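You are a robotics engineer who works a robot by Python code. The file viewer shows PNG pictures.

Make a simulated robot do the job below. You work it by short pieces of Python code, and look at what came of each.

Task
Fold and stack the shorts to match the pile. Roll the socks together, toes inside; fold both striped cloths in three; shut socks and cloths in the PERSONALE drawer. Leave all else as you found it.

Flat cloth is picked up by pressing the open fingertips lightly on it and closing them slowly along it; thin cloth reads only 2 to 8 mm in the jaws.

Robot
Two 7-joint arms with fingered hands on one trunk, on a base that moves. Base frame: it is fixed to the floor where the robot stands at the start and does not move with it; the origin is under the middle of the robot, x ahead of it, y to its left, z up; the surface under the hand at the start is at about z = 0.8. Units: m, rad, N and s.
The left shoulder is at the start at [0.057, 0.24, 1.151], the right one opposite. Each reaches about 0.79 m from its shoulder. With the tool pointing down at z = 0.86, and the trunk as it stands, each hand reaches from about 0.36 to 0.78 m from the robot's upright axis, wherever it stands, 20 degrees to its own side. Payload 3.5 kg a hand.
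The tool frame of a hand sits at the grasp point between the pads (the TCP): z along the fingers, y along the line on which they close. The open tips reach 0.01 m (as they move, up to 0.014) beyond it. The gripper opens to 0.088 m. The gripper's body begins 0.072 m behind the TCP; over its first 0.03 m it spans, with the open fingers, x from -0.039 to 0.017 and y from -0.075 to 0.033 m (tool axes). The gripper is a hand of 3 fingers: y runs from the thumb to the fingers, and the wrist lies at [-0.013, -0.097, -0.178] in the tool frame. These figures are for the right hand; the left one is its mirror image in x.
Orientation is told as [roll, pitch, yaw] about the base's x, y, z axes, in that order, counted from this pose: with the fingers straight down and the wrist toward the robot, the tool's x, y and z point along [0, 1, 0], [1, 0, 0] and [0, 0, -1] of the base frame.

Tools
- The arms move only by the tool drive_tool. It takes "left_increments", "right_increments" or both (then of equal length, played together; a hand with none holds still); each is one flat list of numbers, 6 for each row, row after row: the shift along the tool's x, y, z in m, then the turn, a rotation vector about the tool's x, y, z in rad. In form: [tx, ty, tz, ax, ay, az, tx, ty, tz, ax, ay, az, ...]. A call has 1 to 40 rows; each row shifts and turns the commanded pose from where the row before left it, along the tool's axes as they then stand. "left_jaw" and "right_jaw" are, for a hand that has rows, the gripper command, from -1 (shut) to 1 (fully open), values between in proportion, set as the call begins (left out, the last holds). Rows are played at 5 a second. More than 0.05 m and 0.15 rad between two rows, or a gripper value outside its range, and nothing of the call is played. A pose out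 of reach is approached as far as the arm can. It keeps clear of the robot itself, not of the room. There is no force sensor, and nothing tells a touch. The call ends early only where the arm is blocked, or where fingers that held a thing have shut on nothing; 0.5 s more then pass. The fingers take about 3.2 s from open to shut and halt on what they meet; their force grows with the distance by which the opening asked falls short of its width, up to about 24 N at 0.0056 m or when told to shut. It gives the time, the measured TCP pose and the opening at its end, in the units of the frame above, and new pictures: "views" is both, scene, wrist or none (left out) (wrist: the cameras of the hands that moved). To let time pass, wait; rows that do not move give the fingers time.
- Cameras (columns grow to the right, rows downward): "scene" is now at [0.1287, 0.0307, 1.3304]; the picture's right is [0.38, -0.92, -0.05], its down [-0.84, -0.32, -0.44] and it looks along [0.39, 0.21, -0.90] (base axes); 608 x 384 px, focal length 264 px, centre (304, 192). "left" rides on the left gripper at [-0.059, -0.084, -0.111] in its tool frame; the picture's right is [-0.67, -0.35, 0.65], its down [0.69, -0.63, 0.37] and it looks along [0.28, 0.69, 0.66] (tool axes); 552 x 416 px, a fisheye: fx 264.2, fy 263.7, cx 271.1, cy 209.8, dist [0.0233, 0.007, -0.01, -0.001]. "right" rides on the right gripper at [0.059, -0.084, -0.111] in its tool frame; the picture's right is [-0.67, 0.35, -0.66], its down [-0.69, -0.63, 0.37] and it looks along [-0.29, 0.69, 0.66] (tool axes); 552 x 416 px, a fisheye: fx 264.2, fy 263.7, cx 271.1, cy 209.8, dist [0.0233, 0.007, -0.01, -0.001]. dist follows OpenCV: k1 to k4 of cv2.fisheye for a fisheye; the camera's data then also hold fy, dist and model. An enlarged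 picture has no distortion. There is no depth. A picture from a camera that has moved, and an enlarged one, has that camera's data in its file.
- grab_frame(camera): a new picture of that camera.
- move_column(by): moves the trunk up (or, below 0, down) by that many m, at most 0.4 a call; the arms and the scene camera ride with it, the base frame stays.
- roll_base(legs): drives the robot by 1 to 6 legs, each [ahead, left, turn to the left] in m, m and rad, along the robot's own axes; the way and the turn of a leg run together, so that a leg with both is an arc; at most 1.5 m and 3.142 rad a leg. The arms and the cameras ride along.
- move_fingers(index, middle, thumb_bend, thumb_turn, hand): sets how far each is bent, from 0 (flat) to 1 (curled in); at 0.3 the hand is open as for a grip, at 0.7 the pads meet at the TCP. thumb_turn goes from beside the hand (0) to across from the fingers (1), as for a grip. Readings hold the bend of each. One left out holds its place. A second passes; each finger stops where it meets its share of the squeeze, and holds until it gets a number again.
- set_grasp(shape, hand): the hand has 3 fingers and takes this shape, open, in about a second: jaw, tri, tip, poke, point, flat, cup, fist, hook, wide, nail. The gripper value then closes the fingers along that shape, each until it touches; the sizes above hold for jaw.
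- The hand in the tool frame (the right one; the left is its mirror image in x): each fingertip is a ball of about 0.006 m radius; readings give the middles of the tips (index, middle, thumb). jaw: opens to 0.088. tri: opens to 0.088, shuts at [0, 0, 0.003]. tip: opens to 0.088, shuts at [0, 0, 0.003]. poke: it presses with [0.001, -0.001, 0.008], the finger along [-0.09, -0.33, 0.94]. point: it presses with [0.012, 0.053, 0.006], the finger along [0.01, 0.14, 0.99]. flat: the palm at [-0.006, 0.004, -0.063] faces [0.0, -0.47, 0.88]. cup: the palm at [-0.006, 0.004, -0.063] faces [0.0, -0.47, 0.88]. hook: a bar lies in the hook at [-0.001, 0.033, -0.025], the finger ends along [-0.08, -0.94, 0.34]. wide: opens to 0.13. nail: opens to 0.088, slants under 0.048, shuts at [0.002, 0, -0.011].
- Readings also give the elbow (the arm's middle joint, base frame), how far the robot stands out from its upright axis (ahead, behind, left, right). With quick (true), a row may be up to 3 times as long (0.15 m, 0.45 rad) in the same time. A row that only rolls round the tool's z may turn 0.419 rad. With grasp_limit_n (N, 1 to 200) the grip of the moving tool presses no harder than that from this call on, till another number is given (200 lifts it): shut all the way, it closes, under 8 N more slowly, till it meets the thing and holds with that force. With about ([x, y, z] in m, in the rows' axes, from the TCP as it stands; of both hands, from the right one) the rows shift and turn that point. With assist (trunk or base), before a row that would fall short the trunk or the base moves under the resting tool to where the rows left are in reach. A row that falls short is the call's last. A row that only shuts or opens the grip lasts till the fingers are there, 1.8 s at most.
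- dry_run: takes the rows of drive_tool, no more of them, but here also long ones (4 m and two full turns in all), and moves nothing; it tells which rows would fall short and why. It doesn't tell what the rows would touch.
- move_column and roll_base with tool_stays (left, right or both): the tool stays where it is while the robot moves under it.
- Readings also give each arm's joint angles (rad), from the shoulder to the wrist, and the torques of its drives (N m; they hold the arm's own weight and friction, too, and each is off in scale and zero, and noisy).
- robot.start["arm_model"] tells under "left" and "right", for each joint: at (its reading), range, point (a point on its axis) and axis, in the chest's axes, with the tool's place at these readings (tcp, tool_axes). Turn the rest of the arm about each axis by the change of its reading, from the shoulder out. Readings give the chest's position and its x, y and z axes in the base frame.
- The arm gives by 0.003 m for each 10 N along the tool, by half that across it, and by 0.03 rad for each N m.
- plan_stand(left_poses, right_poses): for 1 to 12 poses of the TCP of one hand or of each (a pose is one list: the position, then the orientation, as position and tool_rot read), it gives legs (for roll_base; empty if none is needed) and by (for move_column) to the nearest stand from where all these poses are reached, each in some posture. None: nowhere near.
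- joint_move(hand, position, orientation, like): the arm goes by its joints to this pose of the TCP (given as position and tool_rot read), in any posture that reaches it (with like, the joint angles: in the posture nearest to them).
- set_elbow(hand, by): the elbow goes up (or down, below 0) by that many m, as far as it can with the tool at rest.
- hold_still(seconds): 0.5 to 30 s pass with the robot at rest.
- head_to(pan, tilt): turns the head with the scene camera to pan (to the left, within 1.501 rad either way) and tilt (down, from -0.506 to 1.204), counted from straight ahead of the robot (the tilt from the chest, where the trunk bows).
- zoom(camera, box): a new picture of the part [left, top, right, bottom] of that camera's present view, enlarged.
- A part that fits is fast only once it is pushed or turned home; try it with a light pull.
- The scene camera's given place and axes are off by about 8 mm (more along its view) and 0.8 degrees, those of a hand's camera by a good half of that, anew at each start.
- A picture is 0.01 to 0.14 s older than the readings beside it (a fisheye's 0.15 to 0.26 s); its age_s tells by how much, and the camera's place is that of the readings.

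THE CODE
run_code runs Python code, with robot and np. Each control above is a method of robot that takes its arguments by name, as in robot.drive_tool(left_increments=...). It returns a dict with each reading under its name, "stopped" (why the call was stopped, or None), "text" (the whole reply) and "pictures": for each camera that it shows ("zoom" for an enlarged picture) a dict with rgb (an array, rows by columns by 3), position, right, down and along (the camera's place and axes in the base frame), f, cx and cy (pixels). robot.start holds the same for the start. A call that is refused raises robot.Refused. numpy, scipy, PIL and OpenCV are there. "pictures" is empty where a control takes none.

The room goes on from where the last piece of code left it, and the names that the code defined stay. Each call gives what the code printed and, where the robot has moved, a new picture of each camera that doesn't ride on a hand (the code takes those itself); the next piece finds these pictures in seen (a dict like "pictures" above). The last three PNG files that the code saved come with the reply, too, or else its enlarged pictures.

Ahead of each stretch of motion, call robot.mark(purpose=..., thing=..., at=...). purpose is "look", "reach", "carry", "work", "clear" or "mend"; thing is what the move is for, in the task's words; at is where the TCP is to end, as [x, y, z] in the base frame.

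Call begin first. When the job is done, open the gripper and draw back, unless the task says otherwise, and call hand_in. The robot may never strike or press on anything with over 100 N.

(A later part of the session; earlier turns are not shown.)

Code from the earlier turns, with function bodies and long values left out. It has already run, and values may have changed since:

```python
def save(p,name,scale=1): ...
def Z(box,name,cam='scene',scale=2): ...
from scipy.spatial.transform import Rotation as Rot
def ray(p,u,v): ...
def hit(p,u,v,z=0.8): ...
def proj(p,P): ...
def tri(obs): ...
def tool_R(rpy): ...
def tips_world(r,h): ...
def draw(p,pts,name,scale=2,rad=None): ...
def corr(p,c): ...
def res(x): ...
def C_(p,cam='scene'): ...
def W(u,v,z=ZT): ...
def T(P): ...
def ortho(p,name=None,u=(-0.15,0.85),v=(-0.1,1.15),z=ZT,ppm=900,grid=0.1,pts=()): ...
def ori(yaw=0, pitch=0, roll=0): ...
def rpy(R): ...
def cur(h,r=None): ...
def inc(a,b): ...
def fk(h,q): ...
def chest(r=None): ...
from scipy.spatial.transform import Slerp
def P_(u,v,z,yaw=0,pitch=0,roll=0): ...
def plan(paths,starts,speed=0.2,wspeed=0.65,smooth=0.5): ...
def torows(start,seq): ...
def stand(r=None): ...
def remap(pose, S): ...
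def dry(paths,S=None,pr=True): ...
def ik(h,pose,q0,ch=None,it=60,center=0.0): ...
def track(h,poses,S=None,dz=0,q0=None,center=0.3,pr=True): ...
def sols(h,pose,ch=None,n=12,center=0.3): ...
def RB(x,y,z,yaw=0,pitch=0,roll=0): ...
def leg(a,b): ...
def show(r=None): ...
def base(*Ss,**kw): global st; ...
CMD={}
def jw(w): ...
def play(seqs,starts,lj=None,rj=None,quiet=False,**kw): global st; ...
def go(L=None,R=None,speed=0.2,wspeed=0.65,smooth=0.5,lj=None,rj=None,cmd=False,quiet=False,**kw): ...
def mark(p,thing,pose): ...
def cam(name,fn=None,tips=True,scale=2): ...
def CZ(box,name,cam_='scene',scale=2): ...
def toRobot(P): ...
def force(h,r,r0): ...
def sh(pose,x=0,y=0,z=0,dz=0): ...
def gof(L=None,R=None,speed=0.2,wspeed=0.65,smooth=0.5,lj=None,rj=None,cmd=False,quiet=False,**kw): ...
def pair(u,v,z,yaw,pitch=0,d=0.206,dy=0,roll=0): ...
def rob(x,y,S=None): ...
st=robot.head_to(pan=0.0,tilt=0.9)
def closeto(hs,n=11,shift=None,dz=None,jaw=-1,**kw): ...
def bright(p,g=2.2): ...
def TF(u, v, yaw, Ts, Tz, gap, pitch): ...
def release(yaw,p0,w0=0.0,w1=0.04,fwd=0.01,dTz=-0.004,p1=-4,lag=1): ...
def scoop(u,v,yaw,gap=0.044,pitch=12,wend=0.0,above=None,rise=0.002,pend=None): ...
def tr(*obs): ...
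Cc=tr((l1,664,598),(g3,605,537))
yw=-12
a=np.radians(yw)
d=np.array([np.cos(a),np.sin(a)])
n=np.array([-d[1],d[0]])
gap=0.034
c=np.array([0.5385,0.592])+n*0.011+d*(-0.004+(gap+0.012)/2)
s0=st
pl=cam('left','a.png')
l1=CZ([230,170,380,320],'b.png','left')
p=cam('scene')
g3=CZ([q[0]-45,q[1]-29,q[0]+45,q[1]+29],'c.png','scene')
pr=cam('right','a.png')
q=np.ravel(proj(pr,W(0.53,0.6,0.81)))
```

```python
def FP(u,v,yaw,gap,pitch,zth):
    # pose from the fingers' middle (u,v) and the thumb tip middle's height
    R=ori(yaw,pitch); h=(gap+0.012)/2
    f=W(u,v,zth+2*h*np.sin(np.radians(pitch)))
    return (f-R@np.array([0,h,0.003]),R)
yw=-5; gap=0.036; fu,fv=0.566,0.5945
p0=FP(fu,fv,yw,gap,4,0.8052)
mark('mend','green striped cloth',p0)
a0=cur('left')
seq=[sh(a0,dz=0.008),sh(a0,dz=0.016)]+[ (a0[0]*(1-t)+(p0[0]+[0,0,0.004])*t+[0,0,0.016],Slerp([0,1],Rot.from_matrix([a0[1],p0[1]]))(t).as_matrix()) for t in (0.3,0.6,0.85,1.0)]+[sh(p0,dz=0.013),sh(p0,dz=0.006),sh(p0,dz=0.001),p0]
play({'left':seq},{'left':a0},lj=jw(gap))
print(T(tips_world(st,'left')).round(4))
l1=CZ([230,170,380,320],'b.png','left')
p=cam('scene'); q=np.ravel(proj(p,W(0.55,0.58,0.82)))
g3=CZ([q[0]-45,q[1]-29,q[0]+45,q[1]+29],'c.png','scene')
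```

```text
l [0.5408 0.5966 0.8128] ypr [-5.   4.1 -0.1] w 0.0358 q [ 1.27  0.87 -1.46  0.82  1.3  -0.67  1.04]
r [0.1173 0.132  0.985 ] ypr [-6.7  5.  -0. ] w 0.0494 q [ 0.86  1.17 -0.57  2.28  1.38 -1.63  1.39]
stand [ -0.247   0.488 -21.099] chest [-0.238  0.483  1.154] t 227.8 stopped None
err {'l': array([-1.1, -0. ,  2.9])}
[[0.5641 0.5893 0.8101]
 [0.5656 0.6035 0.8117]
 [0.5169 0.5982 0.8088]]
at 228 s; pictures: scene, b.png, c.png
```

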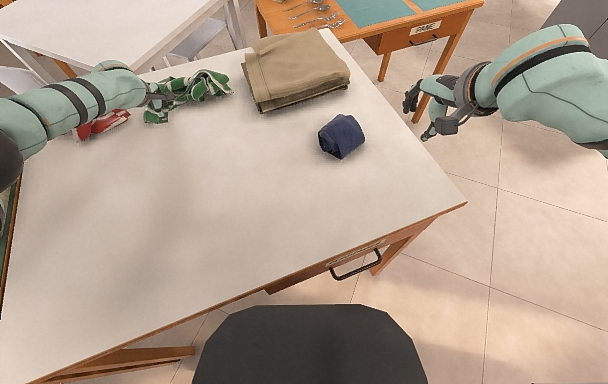

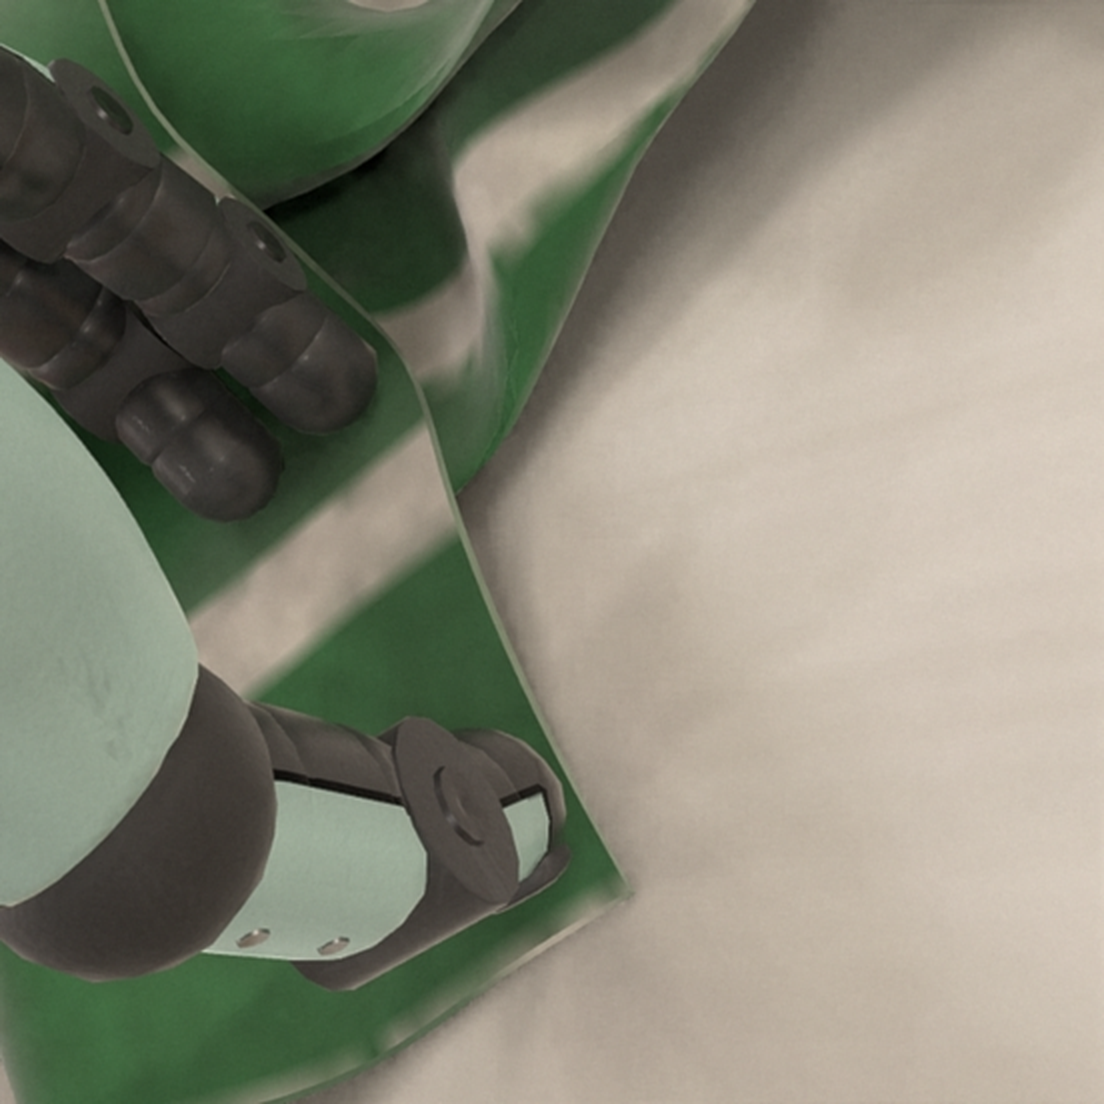

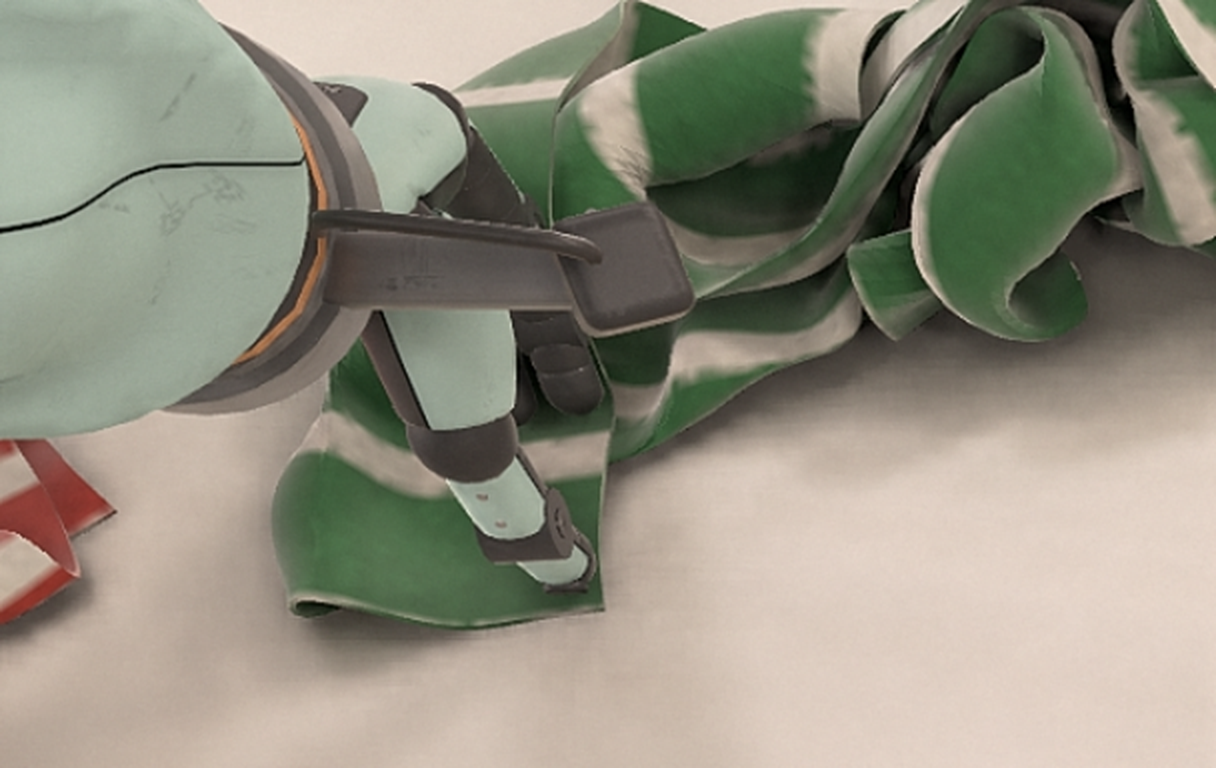

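```python
seq=[]
for i in range(1,10):
    g=max(0.0,gap-0.0055*i)
    pt=min(13,np.degrees(np.arcsin(0.0048/(g+0.012))))
    seq.append(FP(fu-0.0005*min(i,6),fv,yw,g,pt,0.8047+0.0001*i))
mark('work','green striped cloth',seq[-1])
play({'left':[FP(fu,fv,yw,gap,6,0.8047)]},dict(CMD),quiet=True)
print(T(tips_world(st,'left')).round(4))
play({'left':seq},dict(CMD),lj=-1)
print(T(tips_world(st,'left')).round(4))
l1=CZ([230,170,380,320],'b.png','left')
p=cam('scene'); q=np.ravel(proj(p,W(0.55,0.58,0.82)))
g3=CZ([q[0]-45,q[1]-29,q[0]+45,q[1]+29],'c.png','scene')
```

```text
[[0.5637 0.5905 0.8132]
 [0.5654 0.6037 0.813 ]
 [0.5167 0.5983 0.8089]]
l [0.5549 0.5947 0.8133] ypr [-5.  12.9  0.2] w 0.0 q [ 1.24  0.88 -1.46  0.87  0.92 -0.58  1.33]
r [0.1176 0.1318 0.9849] ypr [-6.5  5.  -0. ] w 0.0494 q [ 0.86  1.17 -0.57  2.28  1.38 -1.63  1.39]
stand [ -0.247   0.488 -21.099] chest [-0.238  0.483  1.154] t 230.7 stopped None
err {'l': array([-1.6, -0.4,  3.4])}
[[0.5565 0.5875 0.8107]
 [0.5587 0.6044 0.8098]
 [0.5528 0.5966 0.8095]]
at 232 s; pictures: scene, b.png, c.png
```

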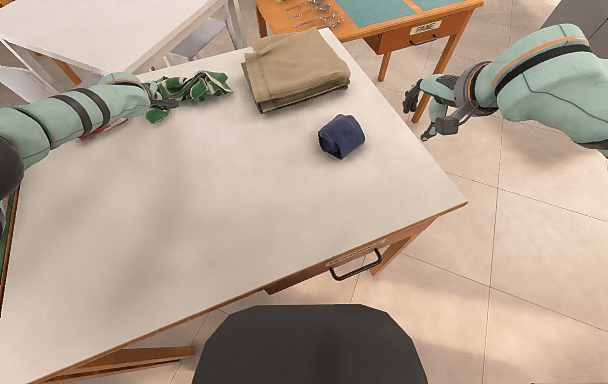

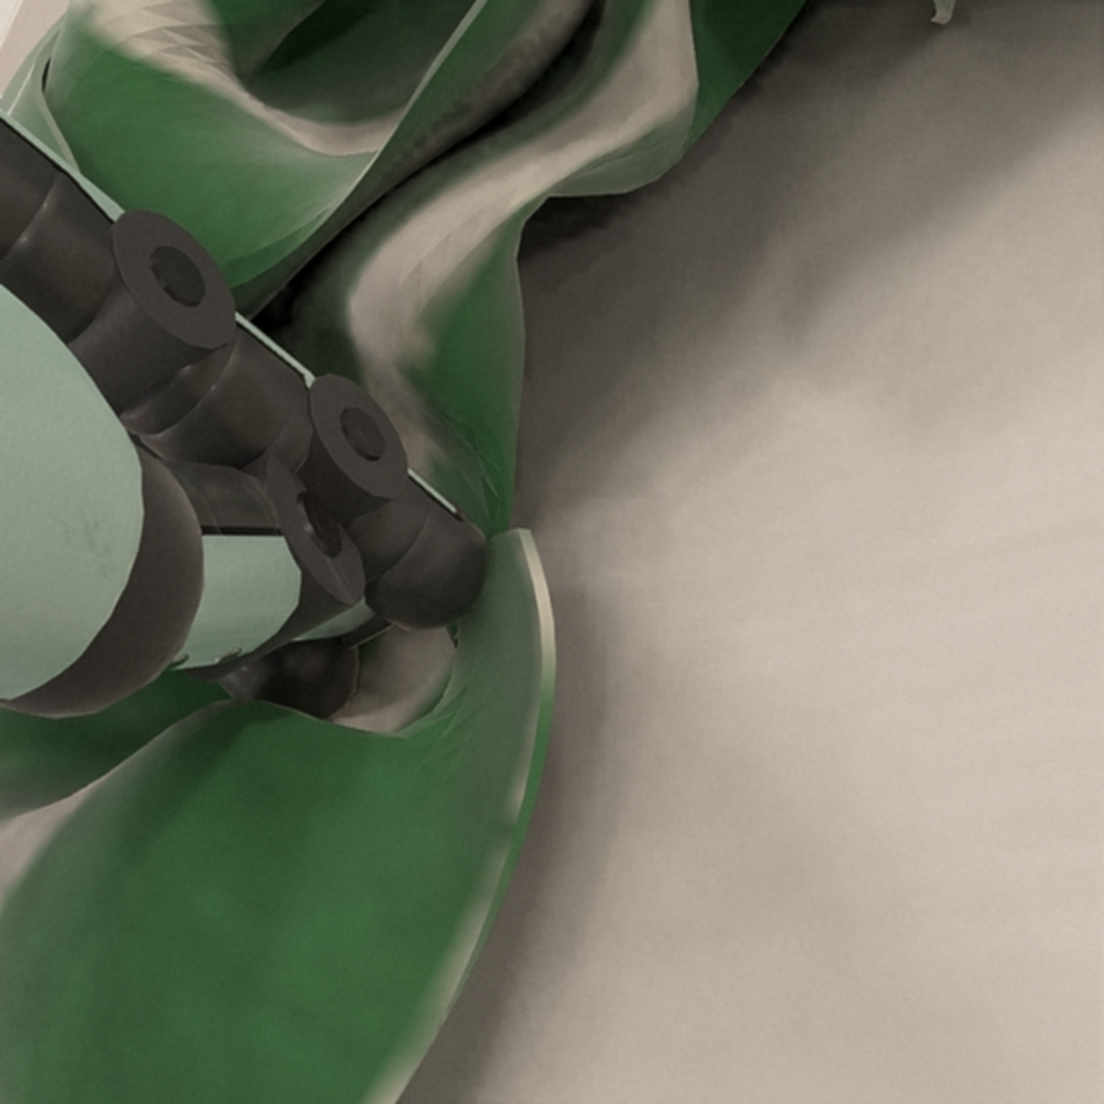

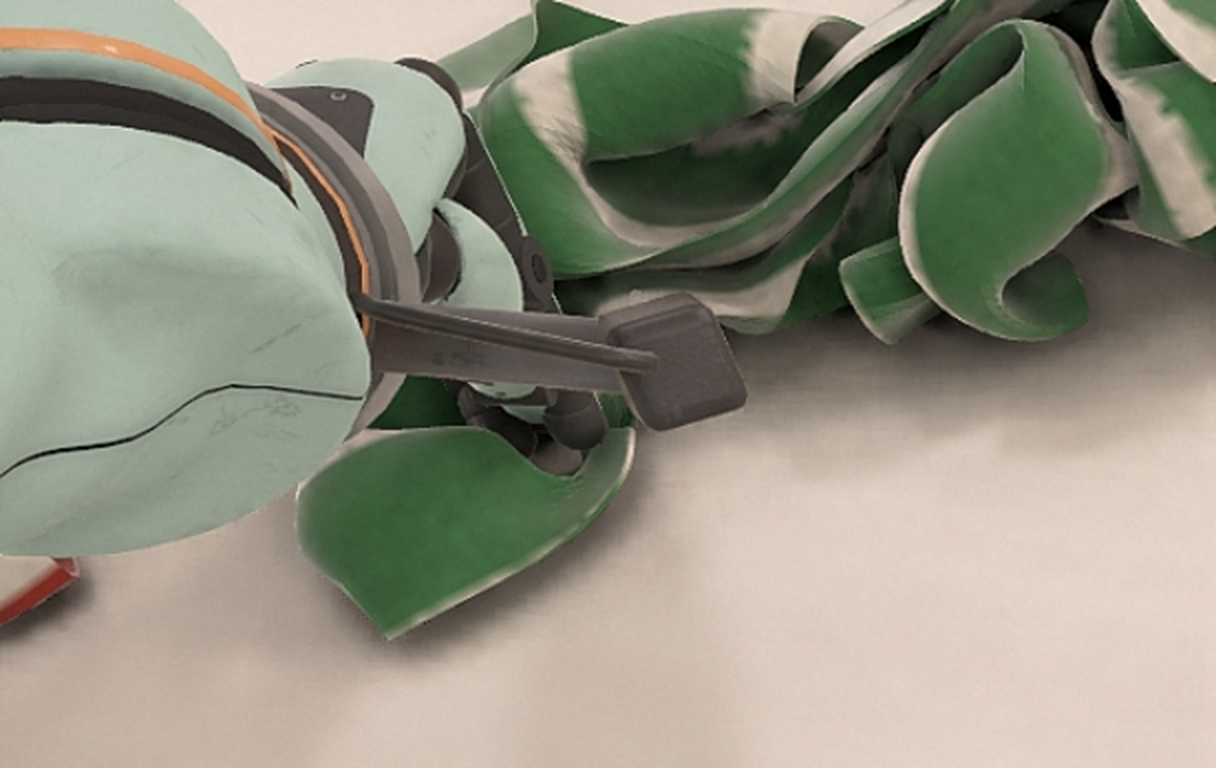

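```python
print(st['left_fingertips'],st['left_bend'])
mark('carry','green striped cloth',P_(0.535,0.595,0.845))
gof([P_(0.538,0.595,0.845,-5,10)],speed=0.06,smooth=0.3)
print(st['left_fingertips'],st['left_bend'])
l1=CZ([220,160,400,340],'b.png','left')
p=cam('scene'); q=np.ravel(proj(p,W(0.55,0.58,0.82)))
g3=CZ([q[0]-45,q[1]-29,q[0]+45,q[1]+29],'c.png','scene')
```

```text
[[-0.007, 0.0015, 0.003], [0.01, 0.0021, 0.0041], [0.0017, -0.0031, 0.0032]] [0.7, 0.71, 0.7, 1.0]
l [0.5385 0.5963 0.8387] ypr [-4.9 10.3 -0.1] w 0.0 q [ 1.26  0.99 -1.44  1.06  1.   -0.7   1.35]
r [0.1188 0.1325 0.9849] ypr [-6.5  4.9  0. ] w 0.0494 q [ 0.86  1.17 -0.57  2.28  1.39 -1.64  1.39]
stand [ -0.247   0.488 -21.099] chest [-0.236  0.483  1.154] t 233.7 stopped None
err {'l': array([ 0.5,  1.3, -6.3])}
[[-0.0062, 0.0012, 0.0015], [0.0095, 0.0003, 0.0029], [0.0014, 0.0047, 0.0018]] [0.71, 0.71, 0.7, 1.0]
at 234 s; pictures: scene, b.png, c.png
```

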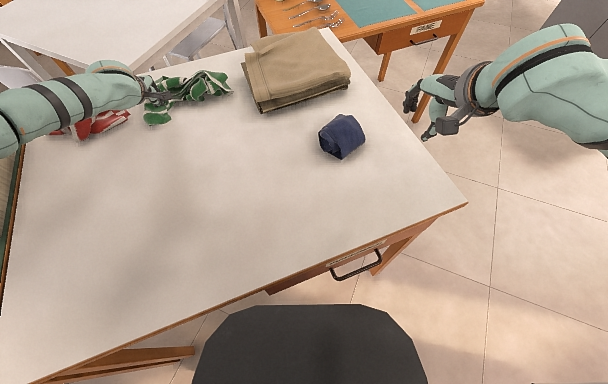

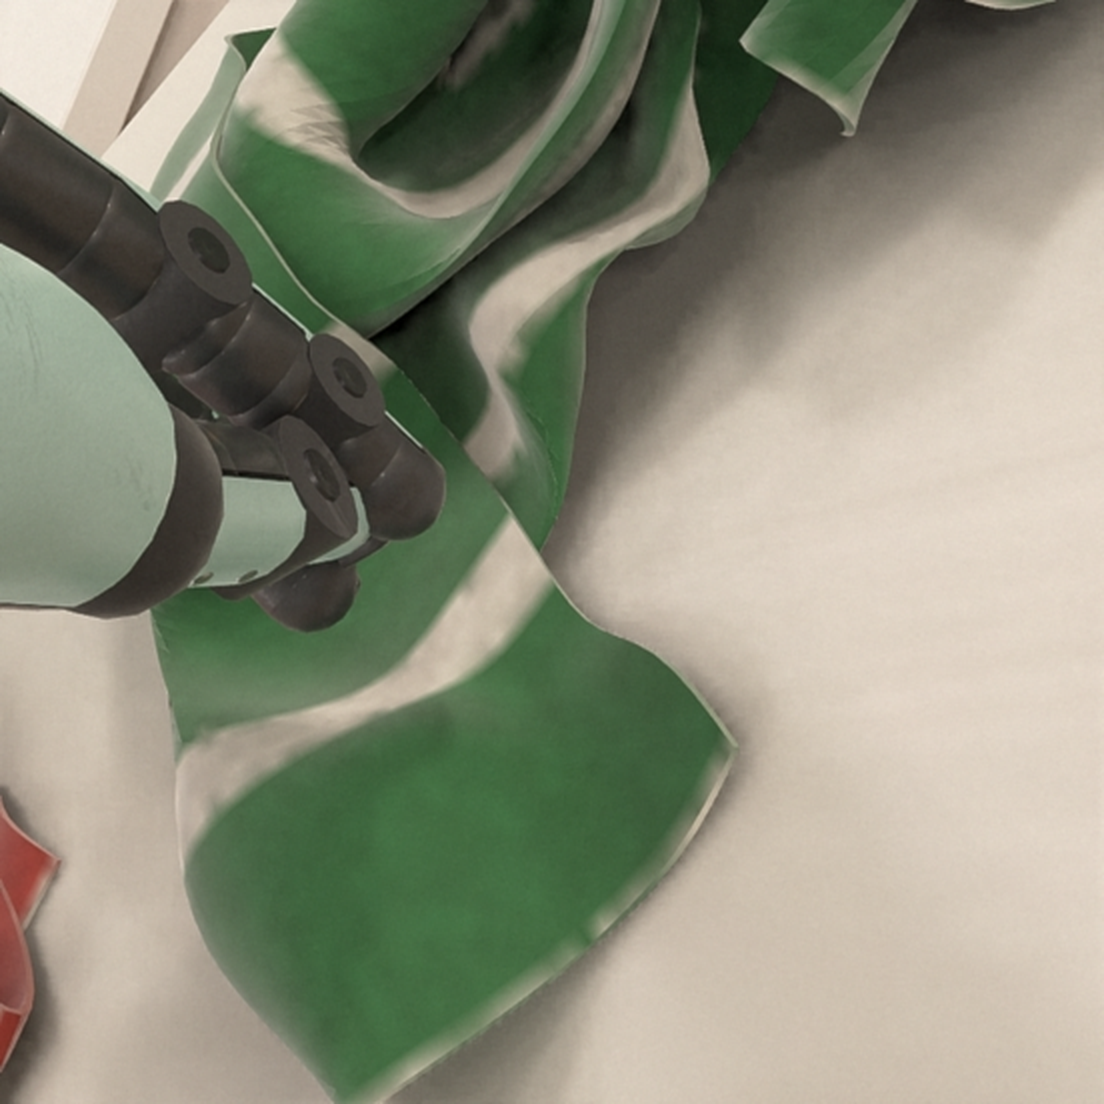

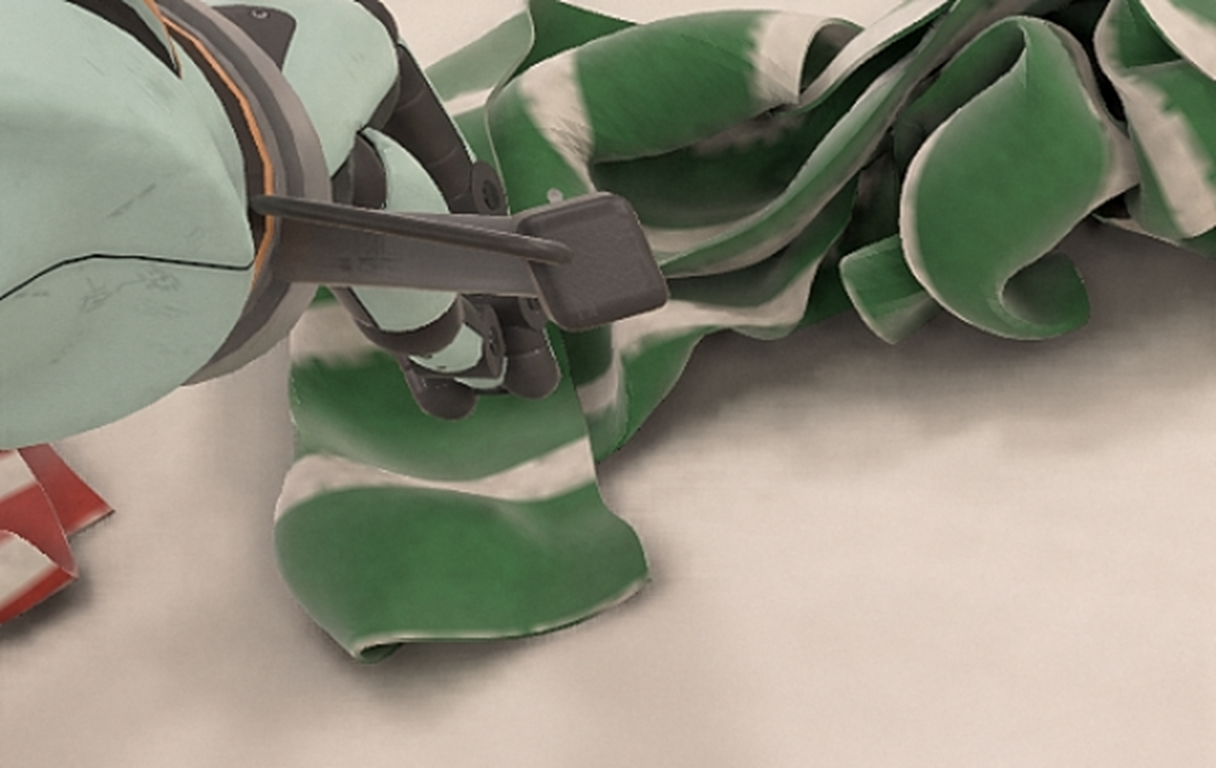

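```python
def hz(p,u,v,z): return T(hit(p,u/2,v/2,z)).round(3)
print('C',tr((l1,737,746),(g3,650,578)),hz(l1,737,746,0.803))
print('s1a',tr((l1,556,585),(g3,596,482)),'s1b',tr((l1,508,512),(g3,587,437)))
print('s1 left a',tr((l1,187,865),(g3,277,518)))
print('left end',hz(g3,358,655,0.808))
print('edge valley',tr((l1,592,622),(g3,603,505)),'edge hump',tr((l1,660,660),(g3,635,530)))
o=ortho(l1,'a.png',u=(0.48,0.62),v=(0.55,0.69),z=0.805,ppm=6000,grid=0.02)
o=ortho(g3,'b.png',u=(0.48,0.62),v=(0.55,0.69),z=0.805,ppm=6000,grid=0.02)
```

```text
C (array([0.513, 0.585, 0.801]), array([0.0002, 0.0002])) [0.512 0.585 0.803]
s1a (array([0.547, 0.592, 0.8  ]), array([0.0004, 0.0004])) s1b (array([0.564, 0.593, 0.799]), array([0.0005, 0.0005]))
s1 left a (array([0.544, 0.65 , 0.815]), array([0.0005, 0.0005]))
left end [0.506 0.641 0.808]
edge valley (array([0.538, 0.591, 0.801]), array([0., 0.])) edge hump (array([0.526, 0.586, 0.803]), array([0.0005, 0.0005]))
at 234 s; pictures: a.png, b.png
```

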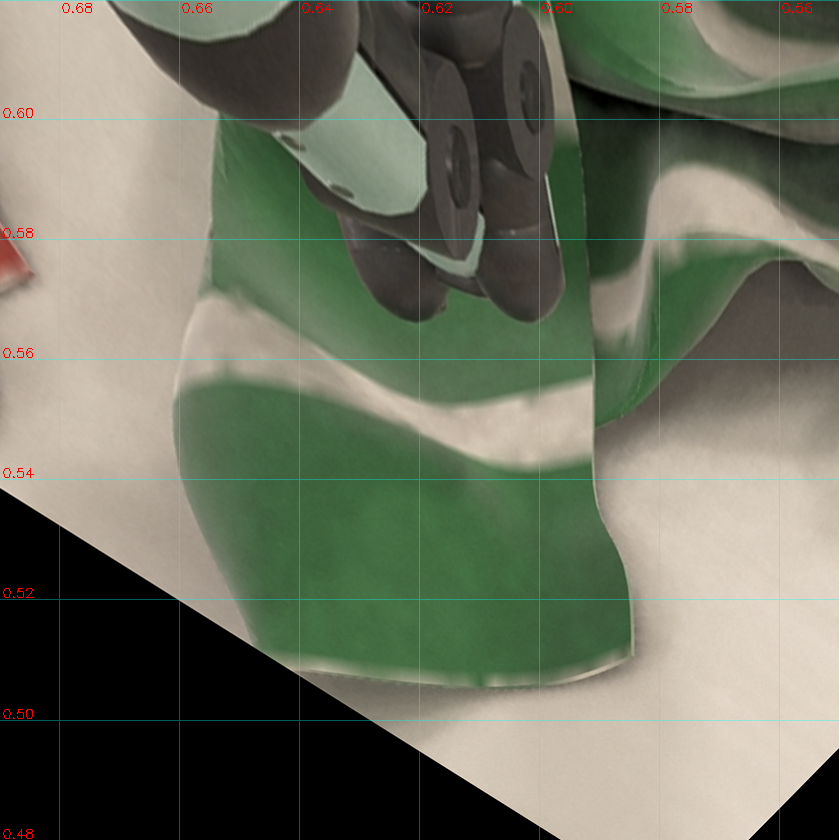

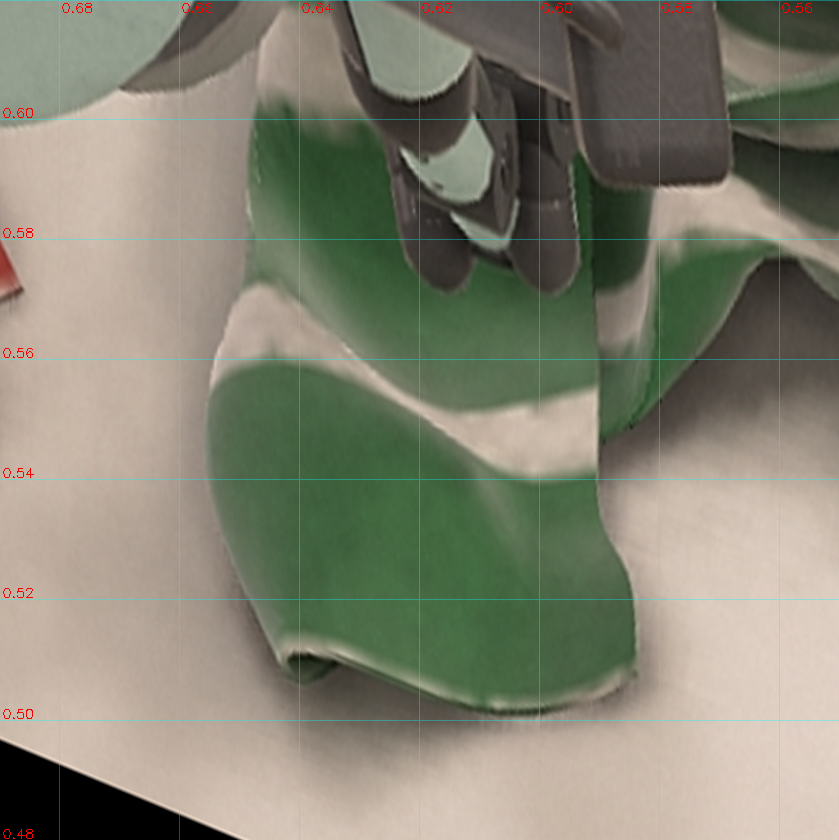

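```python
CMD['left']=cur('left')
gap=0.045; c=np.array([0.5385,0.612]); yw=-5
p0=P_(*c,0.8102,yw,1.5)
mark('mend','green striped cloth',p0)
a0=cur('left')
mid=(p0[0]+[0,0,0.03],p0[1])
seq=plan({'left':[mid]},{'left':a0},speed=0.02,wspeed=0.15,smooth=0.2)['left']
seq+= [sh(p0,dz=0.024),sh(p0,dz=0.016),sh(p0,dz=0.008),sh(p0,dz=0.002),p0]
print(len(seq))
play({'left':seq},{'left':a0},lj=jw(gap))
print(T(tips_world(st,'left')).round(4))
l1=CZ([220,160,400,340],'a.png','left')
mark('work','green striped cloth',p0)
play({'left':[P_(*c,0.8102,yw,1.5*(1-i/9)) for i in range(1,10)]},dict(CMD),lj=-1)
print(st['left_fingertips'],st['left_bend'])
l1=CZ([220,160,400,340],'b.png','left')
p=cam('scene'); q=np.ravel(proj(p,W(0.55,0.58,0.82)))
g3=CZ([q[0]-45,q[1]-29,q[0]+45,q[1]+29],'c.png','scene')
```

```text
12
l [0.5387 0.6119 0.8125] ypr [-5.1  1.6 -0.1] w 0.0451 q [ 1.25  0.89 -1.42  0.81  1.39 -0.71  0.93]
r [0.1182 0.1323 0.9848] ypr [-6.5  4.9  0. ] w 0.0494 q [ 0.86  1.17 -0.57  2.28  1.38 -1.64  1.39]
stand [ -0.247   0.488 -21.099] chest [-0.237  0.483  1.154] t 236.8 stopped None
err {'l': array([ 0.2, -0.1,  2.3])}
[[0.5663 0.6043 0.8101]
 [0.5677 0.6181 0.8099]
 [0.5104 0.6149 0.809 ]]
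l [0.5388 0.6114 0.8141] ypr [-4.9 -0.4 -0. ] w 0.0 q [ 1.26  0.87 -1.4   0.75  1.47 -0.75  0.86]
r [0.118  0.1321 0.9848] ypr [-6.5  4.9  0. ] w 0.0494 q [ 0.86  1.17 -0.57  2.28  1.39 -1.64  1.39]
stand [ -0.247   0.488 -21.099] chest [-0.237  0.483  1.154] t 239.0 stopped None
err {'l': array([ 0.3, -0.6,  3.9])}
[[-0.0039, 0.0043, 0.0037], [0.0088, 0.0009, 0.0036], [-0.0004, -0.0094, 0.0025]] [0.7, 0.71, 0.7, 1.0]
at 239 s; pictures: scene, a.png, b.png, c.png
```

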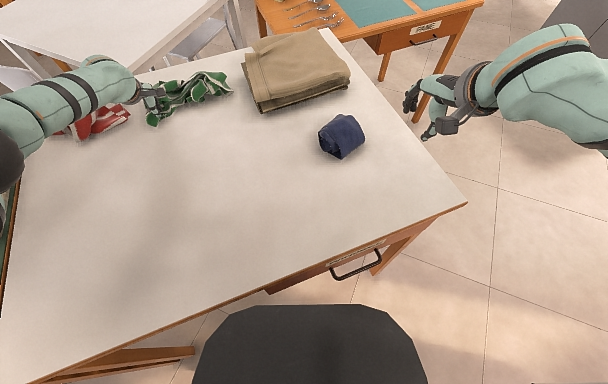

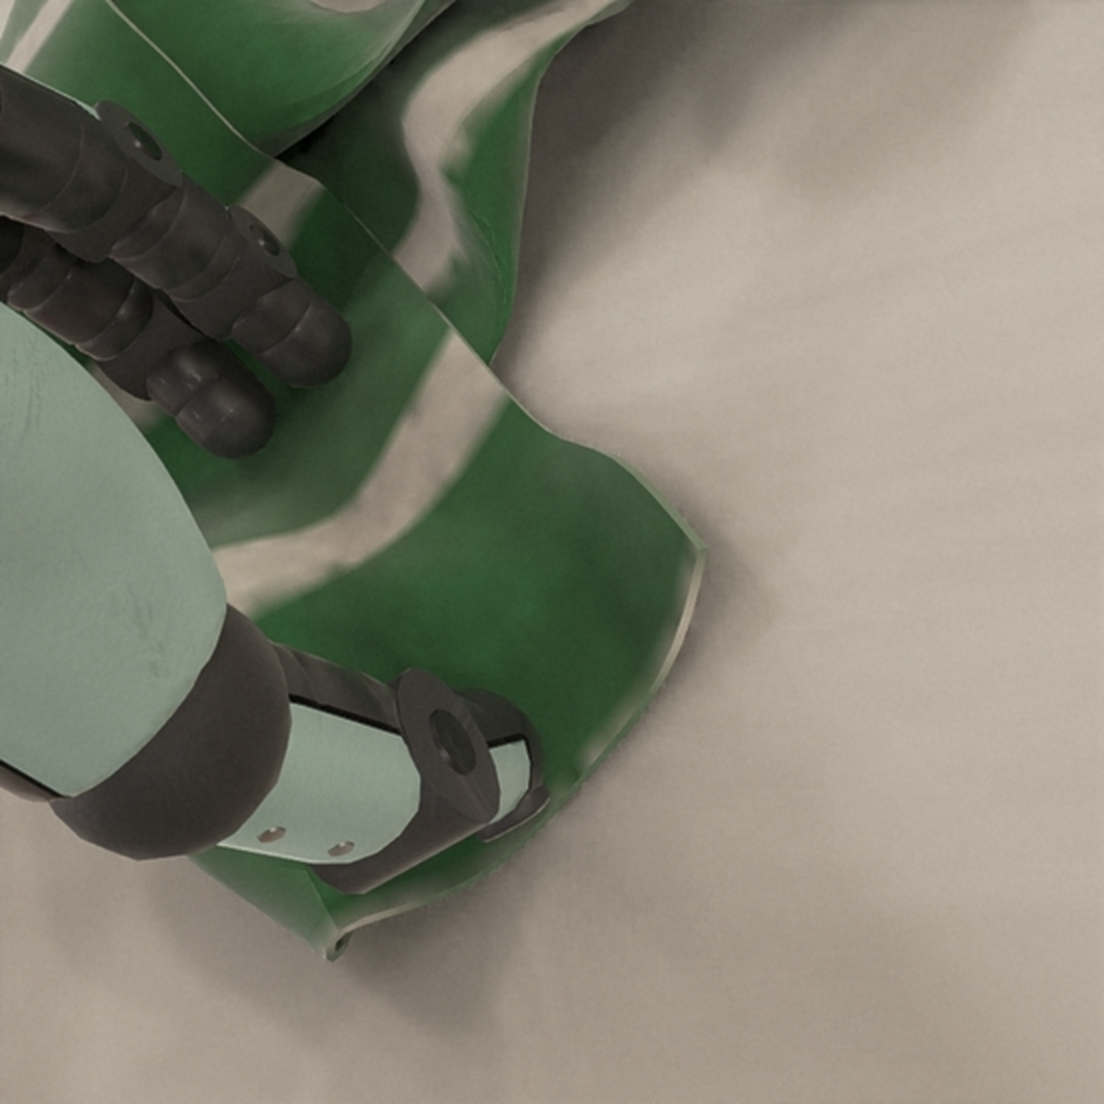

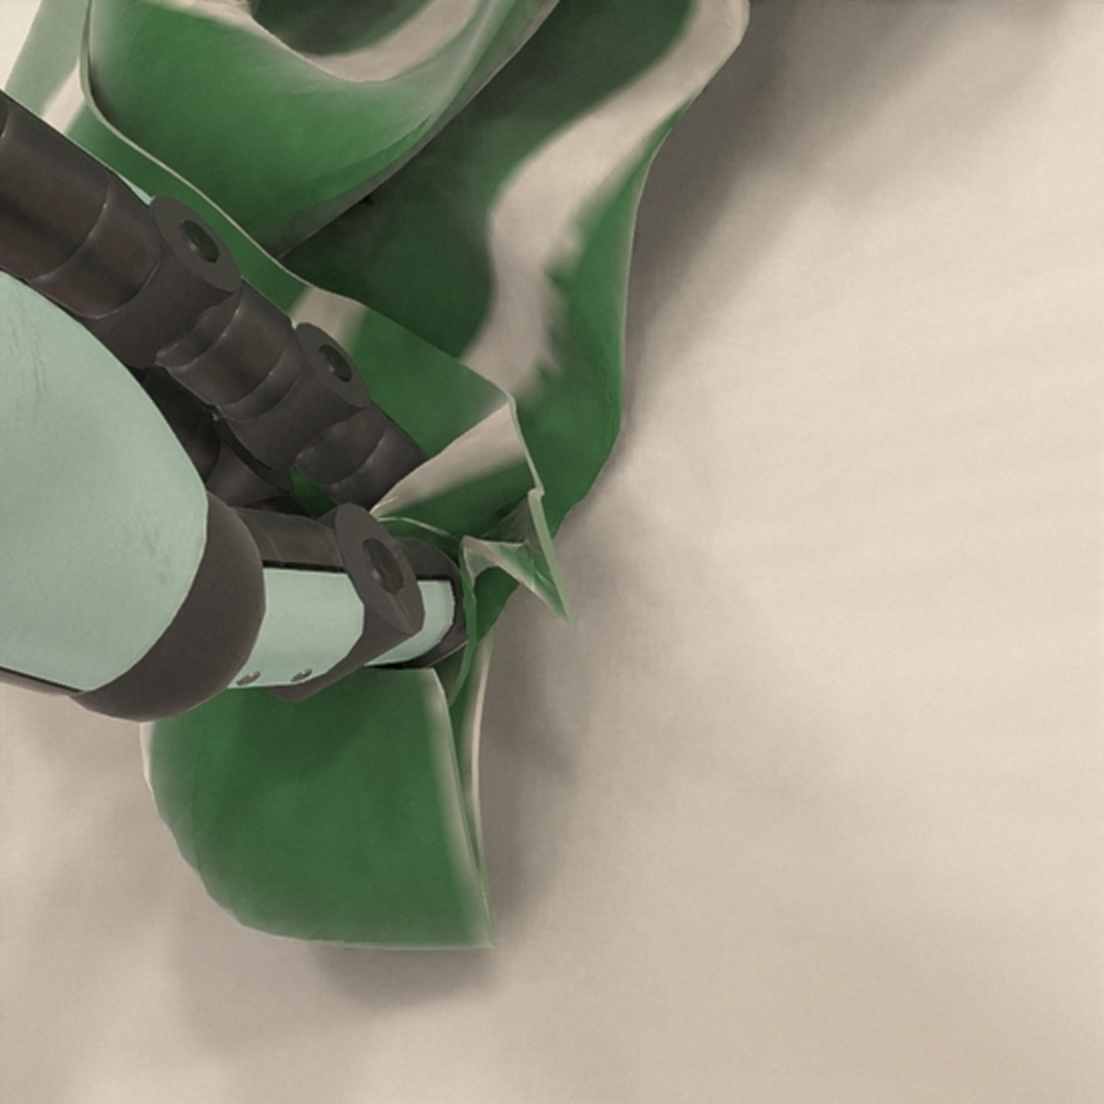

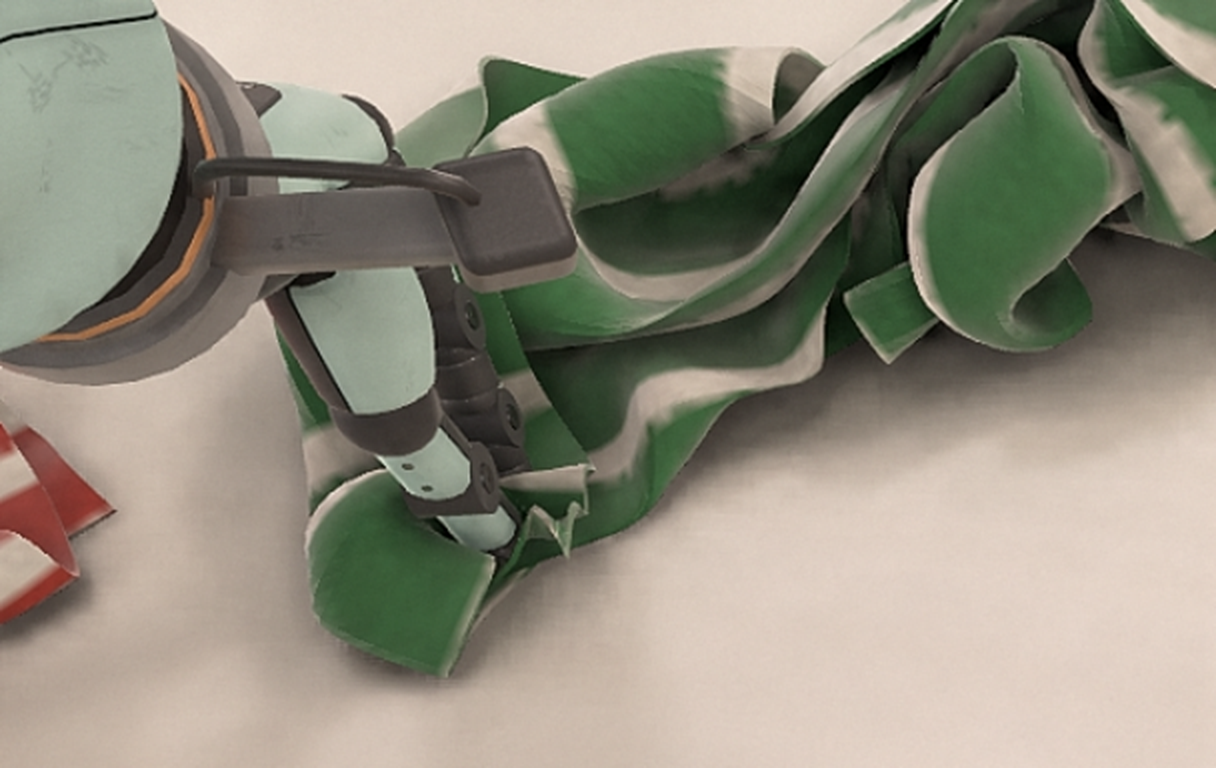

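```python
mark('carry','green striped cloth',P_(0.30,0.55,1.25))
gof([P_(0.53,0.608,0.86,-5,3),P_(0.49,0.59,0.96,-8,15)],speed=[0.1,0.15],smooth=0.4,cmd=True)
print(st['left_fingertips'],st['left_bend'])
pl=cam('left','a.png')
p=cam('scene'); q=np.ravel(proj(p,W(0.53,0.56,0.88)))
g3=CZ([q[0]-90,q[1]-60,q[0]+90,q[1]+60],'c.png','scene')
```

```text
l [0.4903 0.5905 0.961 ] ypr [-8.1 14.7 -0.1] w 0.0 q [ 1.41  1.29 -1.43  1.57  1.01 -0.94  1.53]
r [0.1188 0.1327 0.9848] ypr [-6.5  4.9  0. ] w 0.0494 q [ 0.85  1.17 -0.57  2.28  1.38 -1.63  1.39]
stand [ -0.247   0.488 -21.099] chest [-0.236  0.483  1.155] t 241.5 stopped None
err {'l': array([0.3, 0.5, 1. ])}
[[-0.0047, 0.0025, 0.0047], [0.0084, 0.0009, 0.0037], [-0.0007, -0.0092, 0.0032]] [0.7, 0.71, 0.7, 1.0]
at 242 s; pictures: scene, a.png, c.png
```

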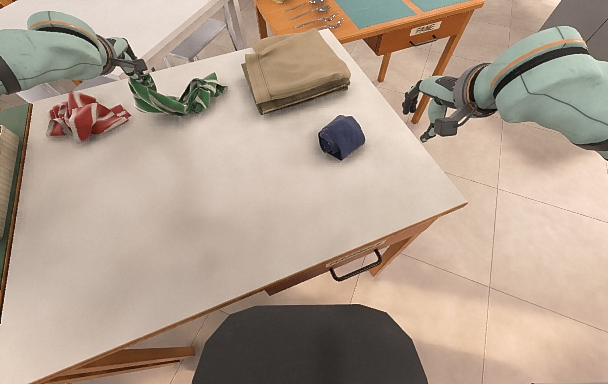

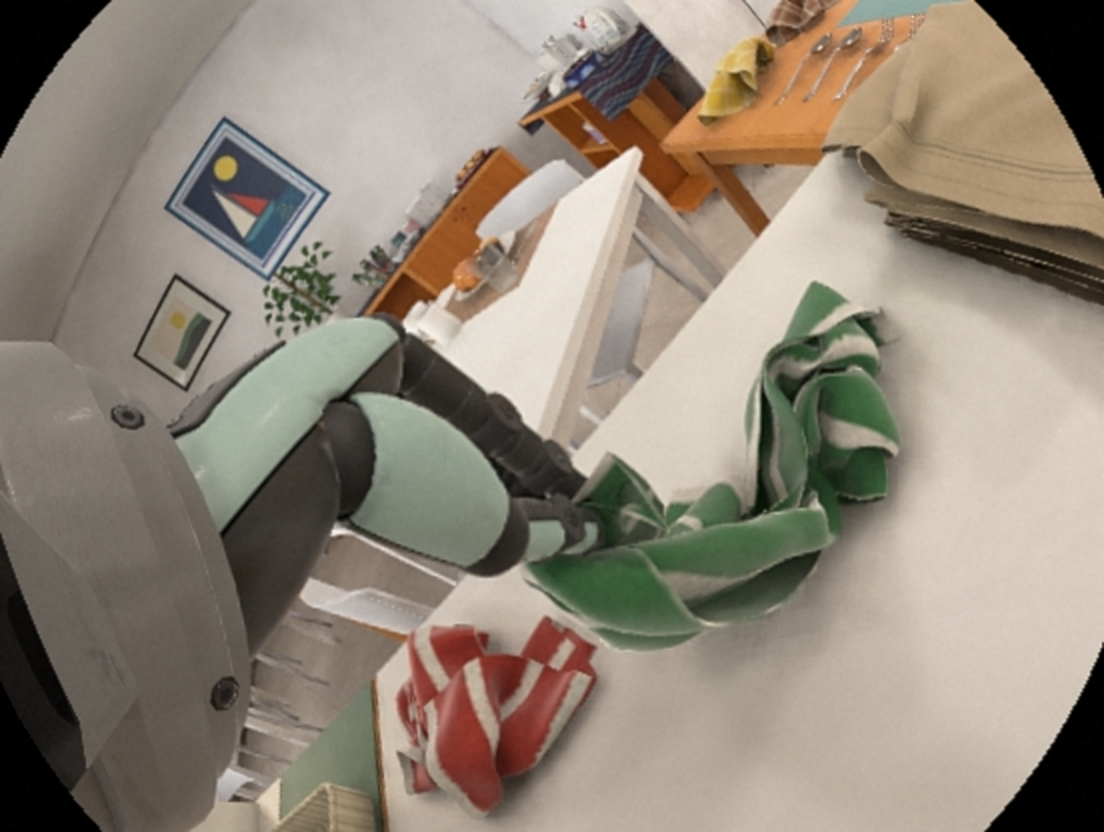

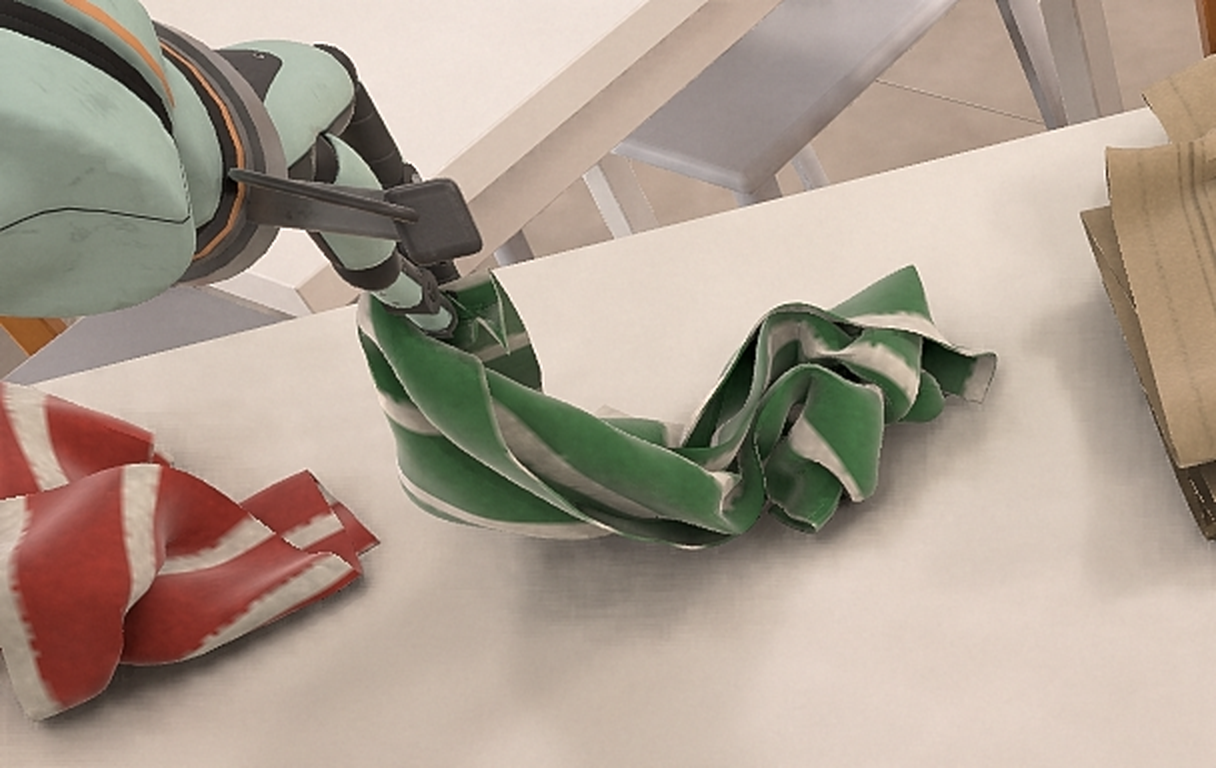

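```python
S=stand()
path=[P_(0.44,0.54,1.14,-15,38),P_(*rob(0.60,0.14),1.30,S[2]-15,60)]
track('left',path)
mark('carry','green striped cloth',path[-1])
gof(path,speed=0.2,smooth=0.6)
base((-0.30,0.47,0))
st=robot.head_to(pan=0,tilt=0.62)
p=cam('scene','a.png')
pr=cam('right','b.png')
pl=cam('left','c.png')
```

```text
l [ 0.98  1.16 -0.45  1.94  0.84 -1.39  1.38] err 0.000 0.000 elbow [0.23 0.66 1.11] wrist [0.42 0.46 1.22]
l [ 1.21  0.82 -0.31  1.98  0.72 -1.29  1.11] err 0.000 0.000 elbow [0.31 0.57 1.1 ] wrist [0.38 0.38 1.31]
l [0.3631 0.4014 1.2995] ypr [-35.9  59.8  -0.1] w 0.0 q [ 1.71  1.3  -1.1   2.02  0.61 -1.04  1.74]
r [0.1186 0.1324 0.9847] ypr [-6.5  4.9  0. ] w 0.0494 q [ 0.86  1.17 -0.57  2.28  1.38 -1.63  1.39]
stand [ -0.247   0.488 -21.099] chest [-0.236  0.483  1.154] t 245.2 stopped None
err {'l': array([-0. , -1.1, -0.5])}
l [0.2986 0.6119 1.3001] ypr [-14.6  59.8   0. ] w 0.0 q [ 1.71  1.3  -1.1   2.02  0.62 -1.04  1.74]
r [0.1693 0.2724 0.9849] ypr [14.7  4.9  0. ] w 0.0494 q [ 0.86  1.17 -0.57  2.28  1.38 -1.63  1.39]
stand [-0.303  0.468 -0.071] chest [-0.289  0.47   1.154] t 247.3 stopped None
at 250 s; pictures: scene, a.png, b.png, c.png
```

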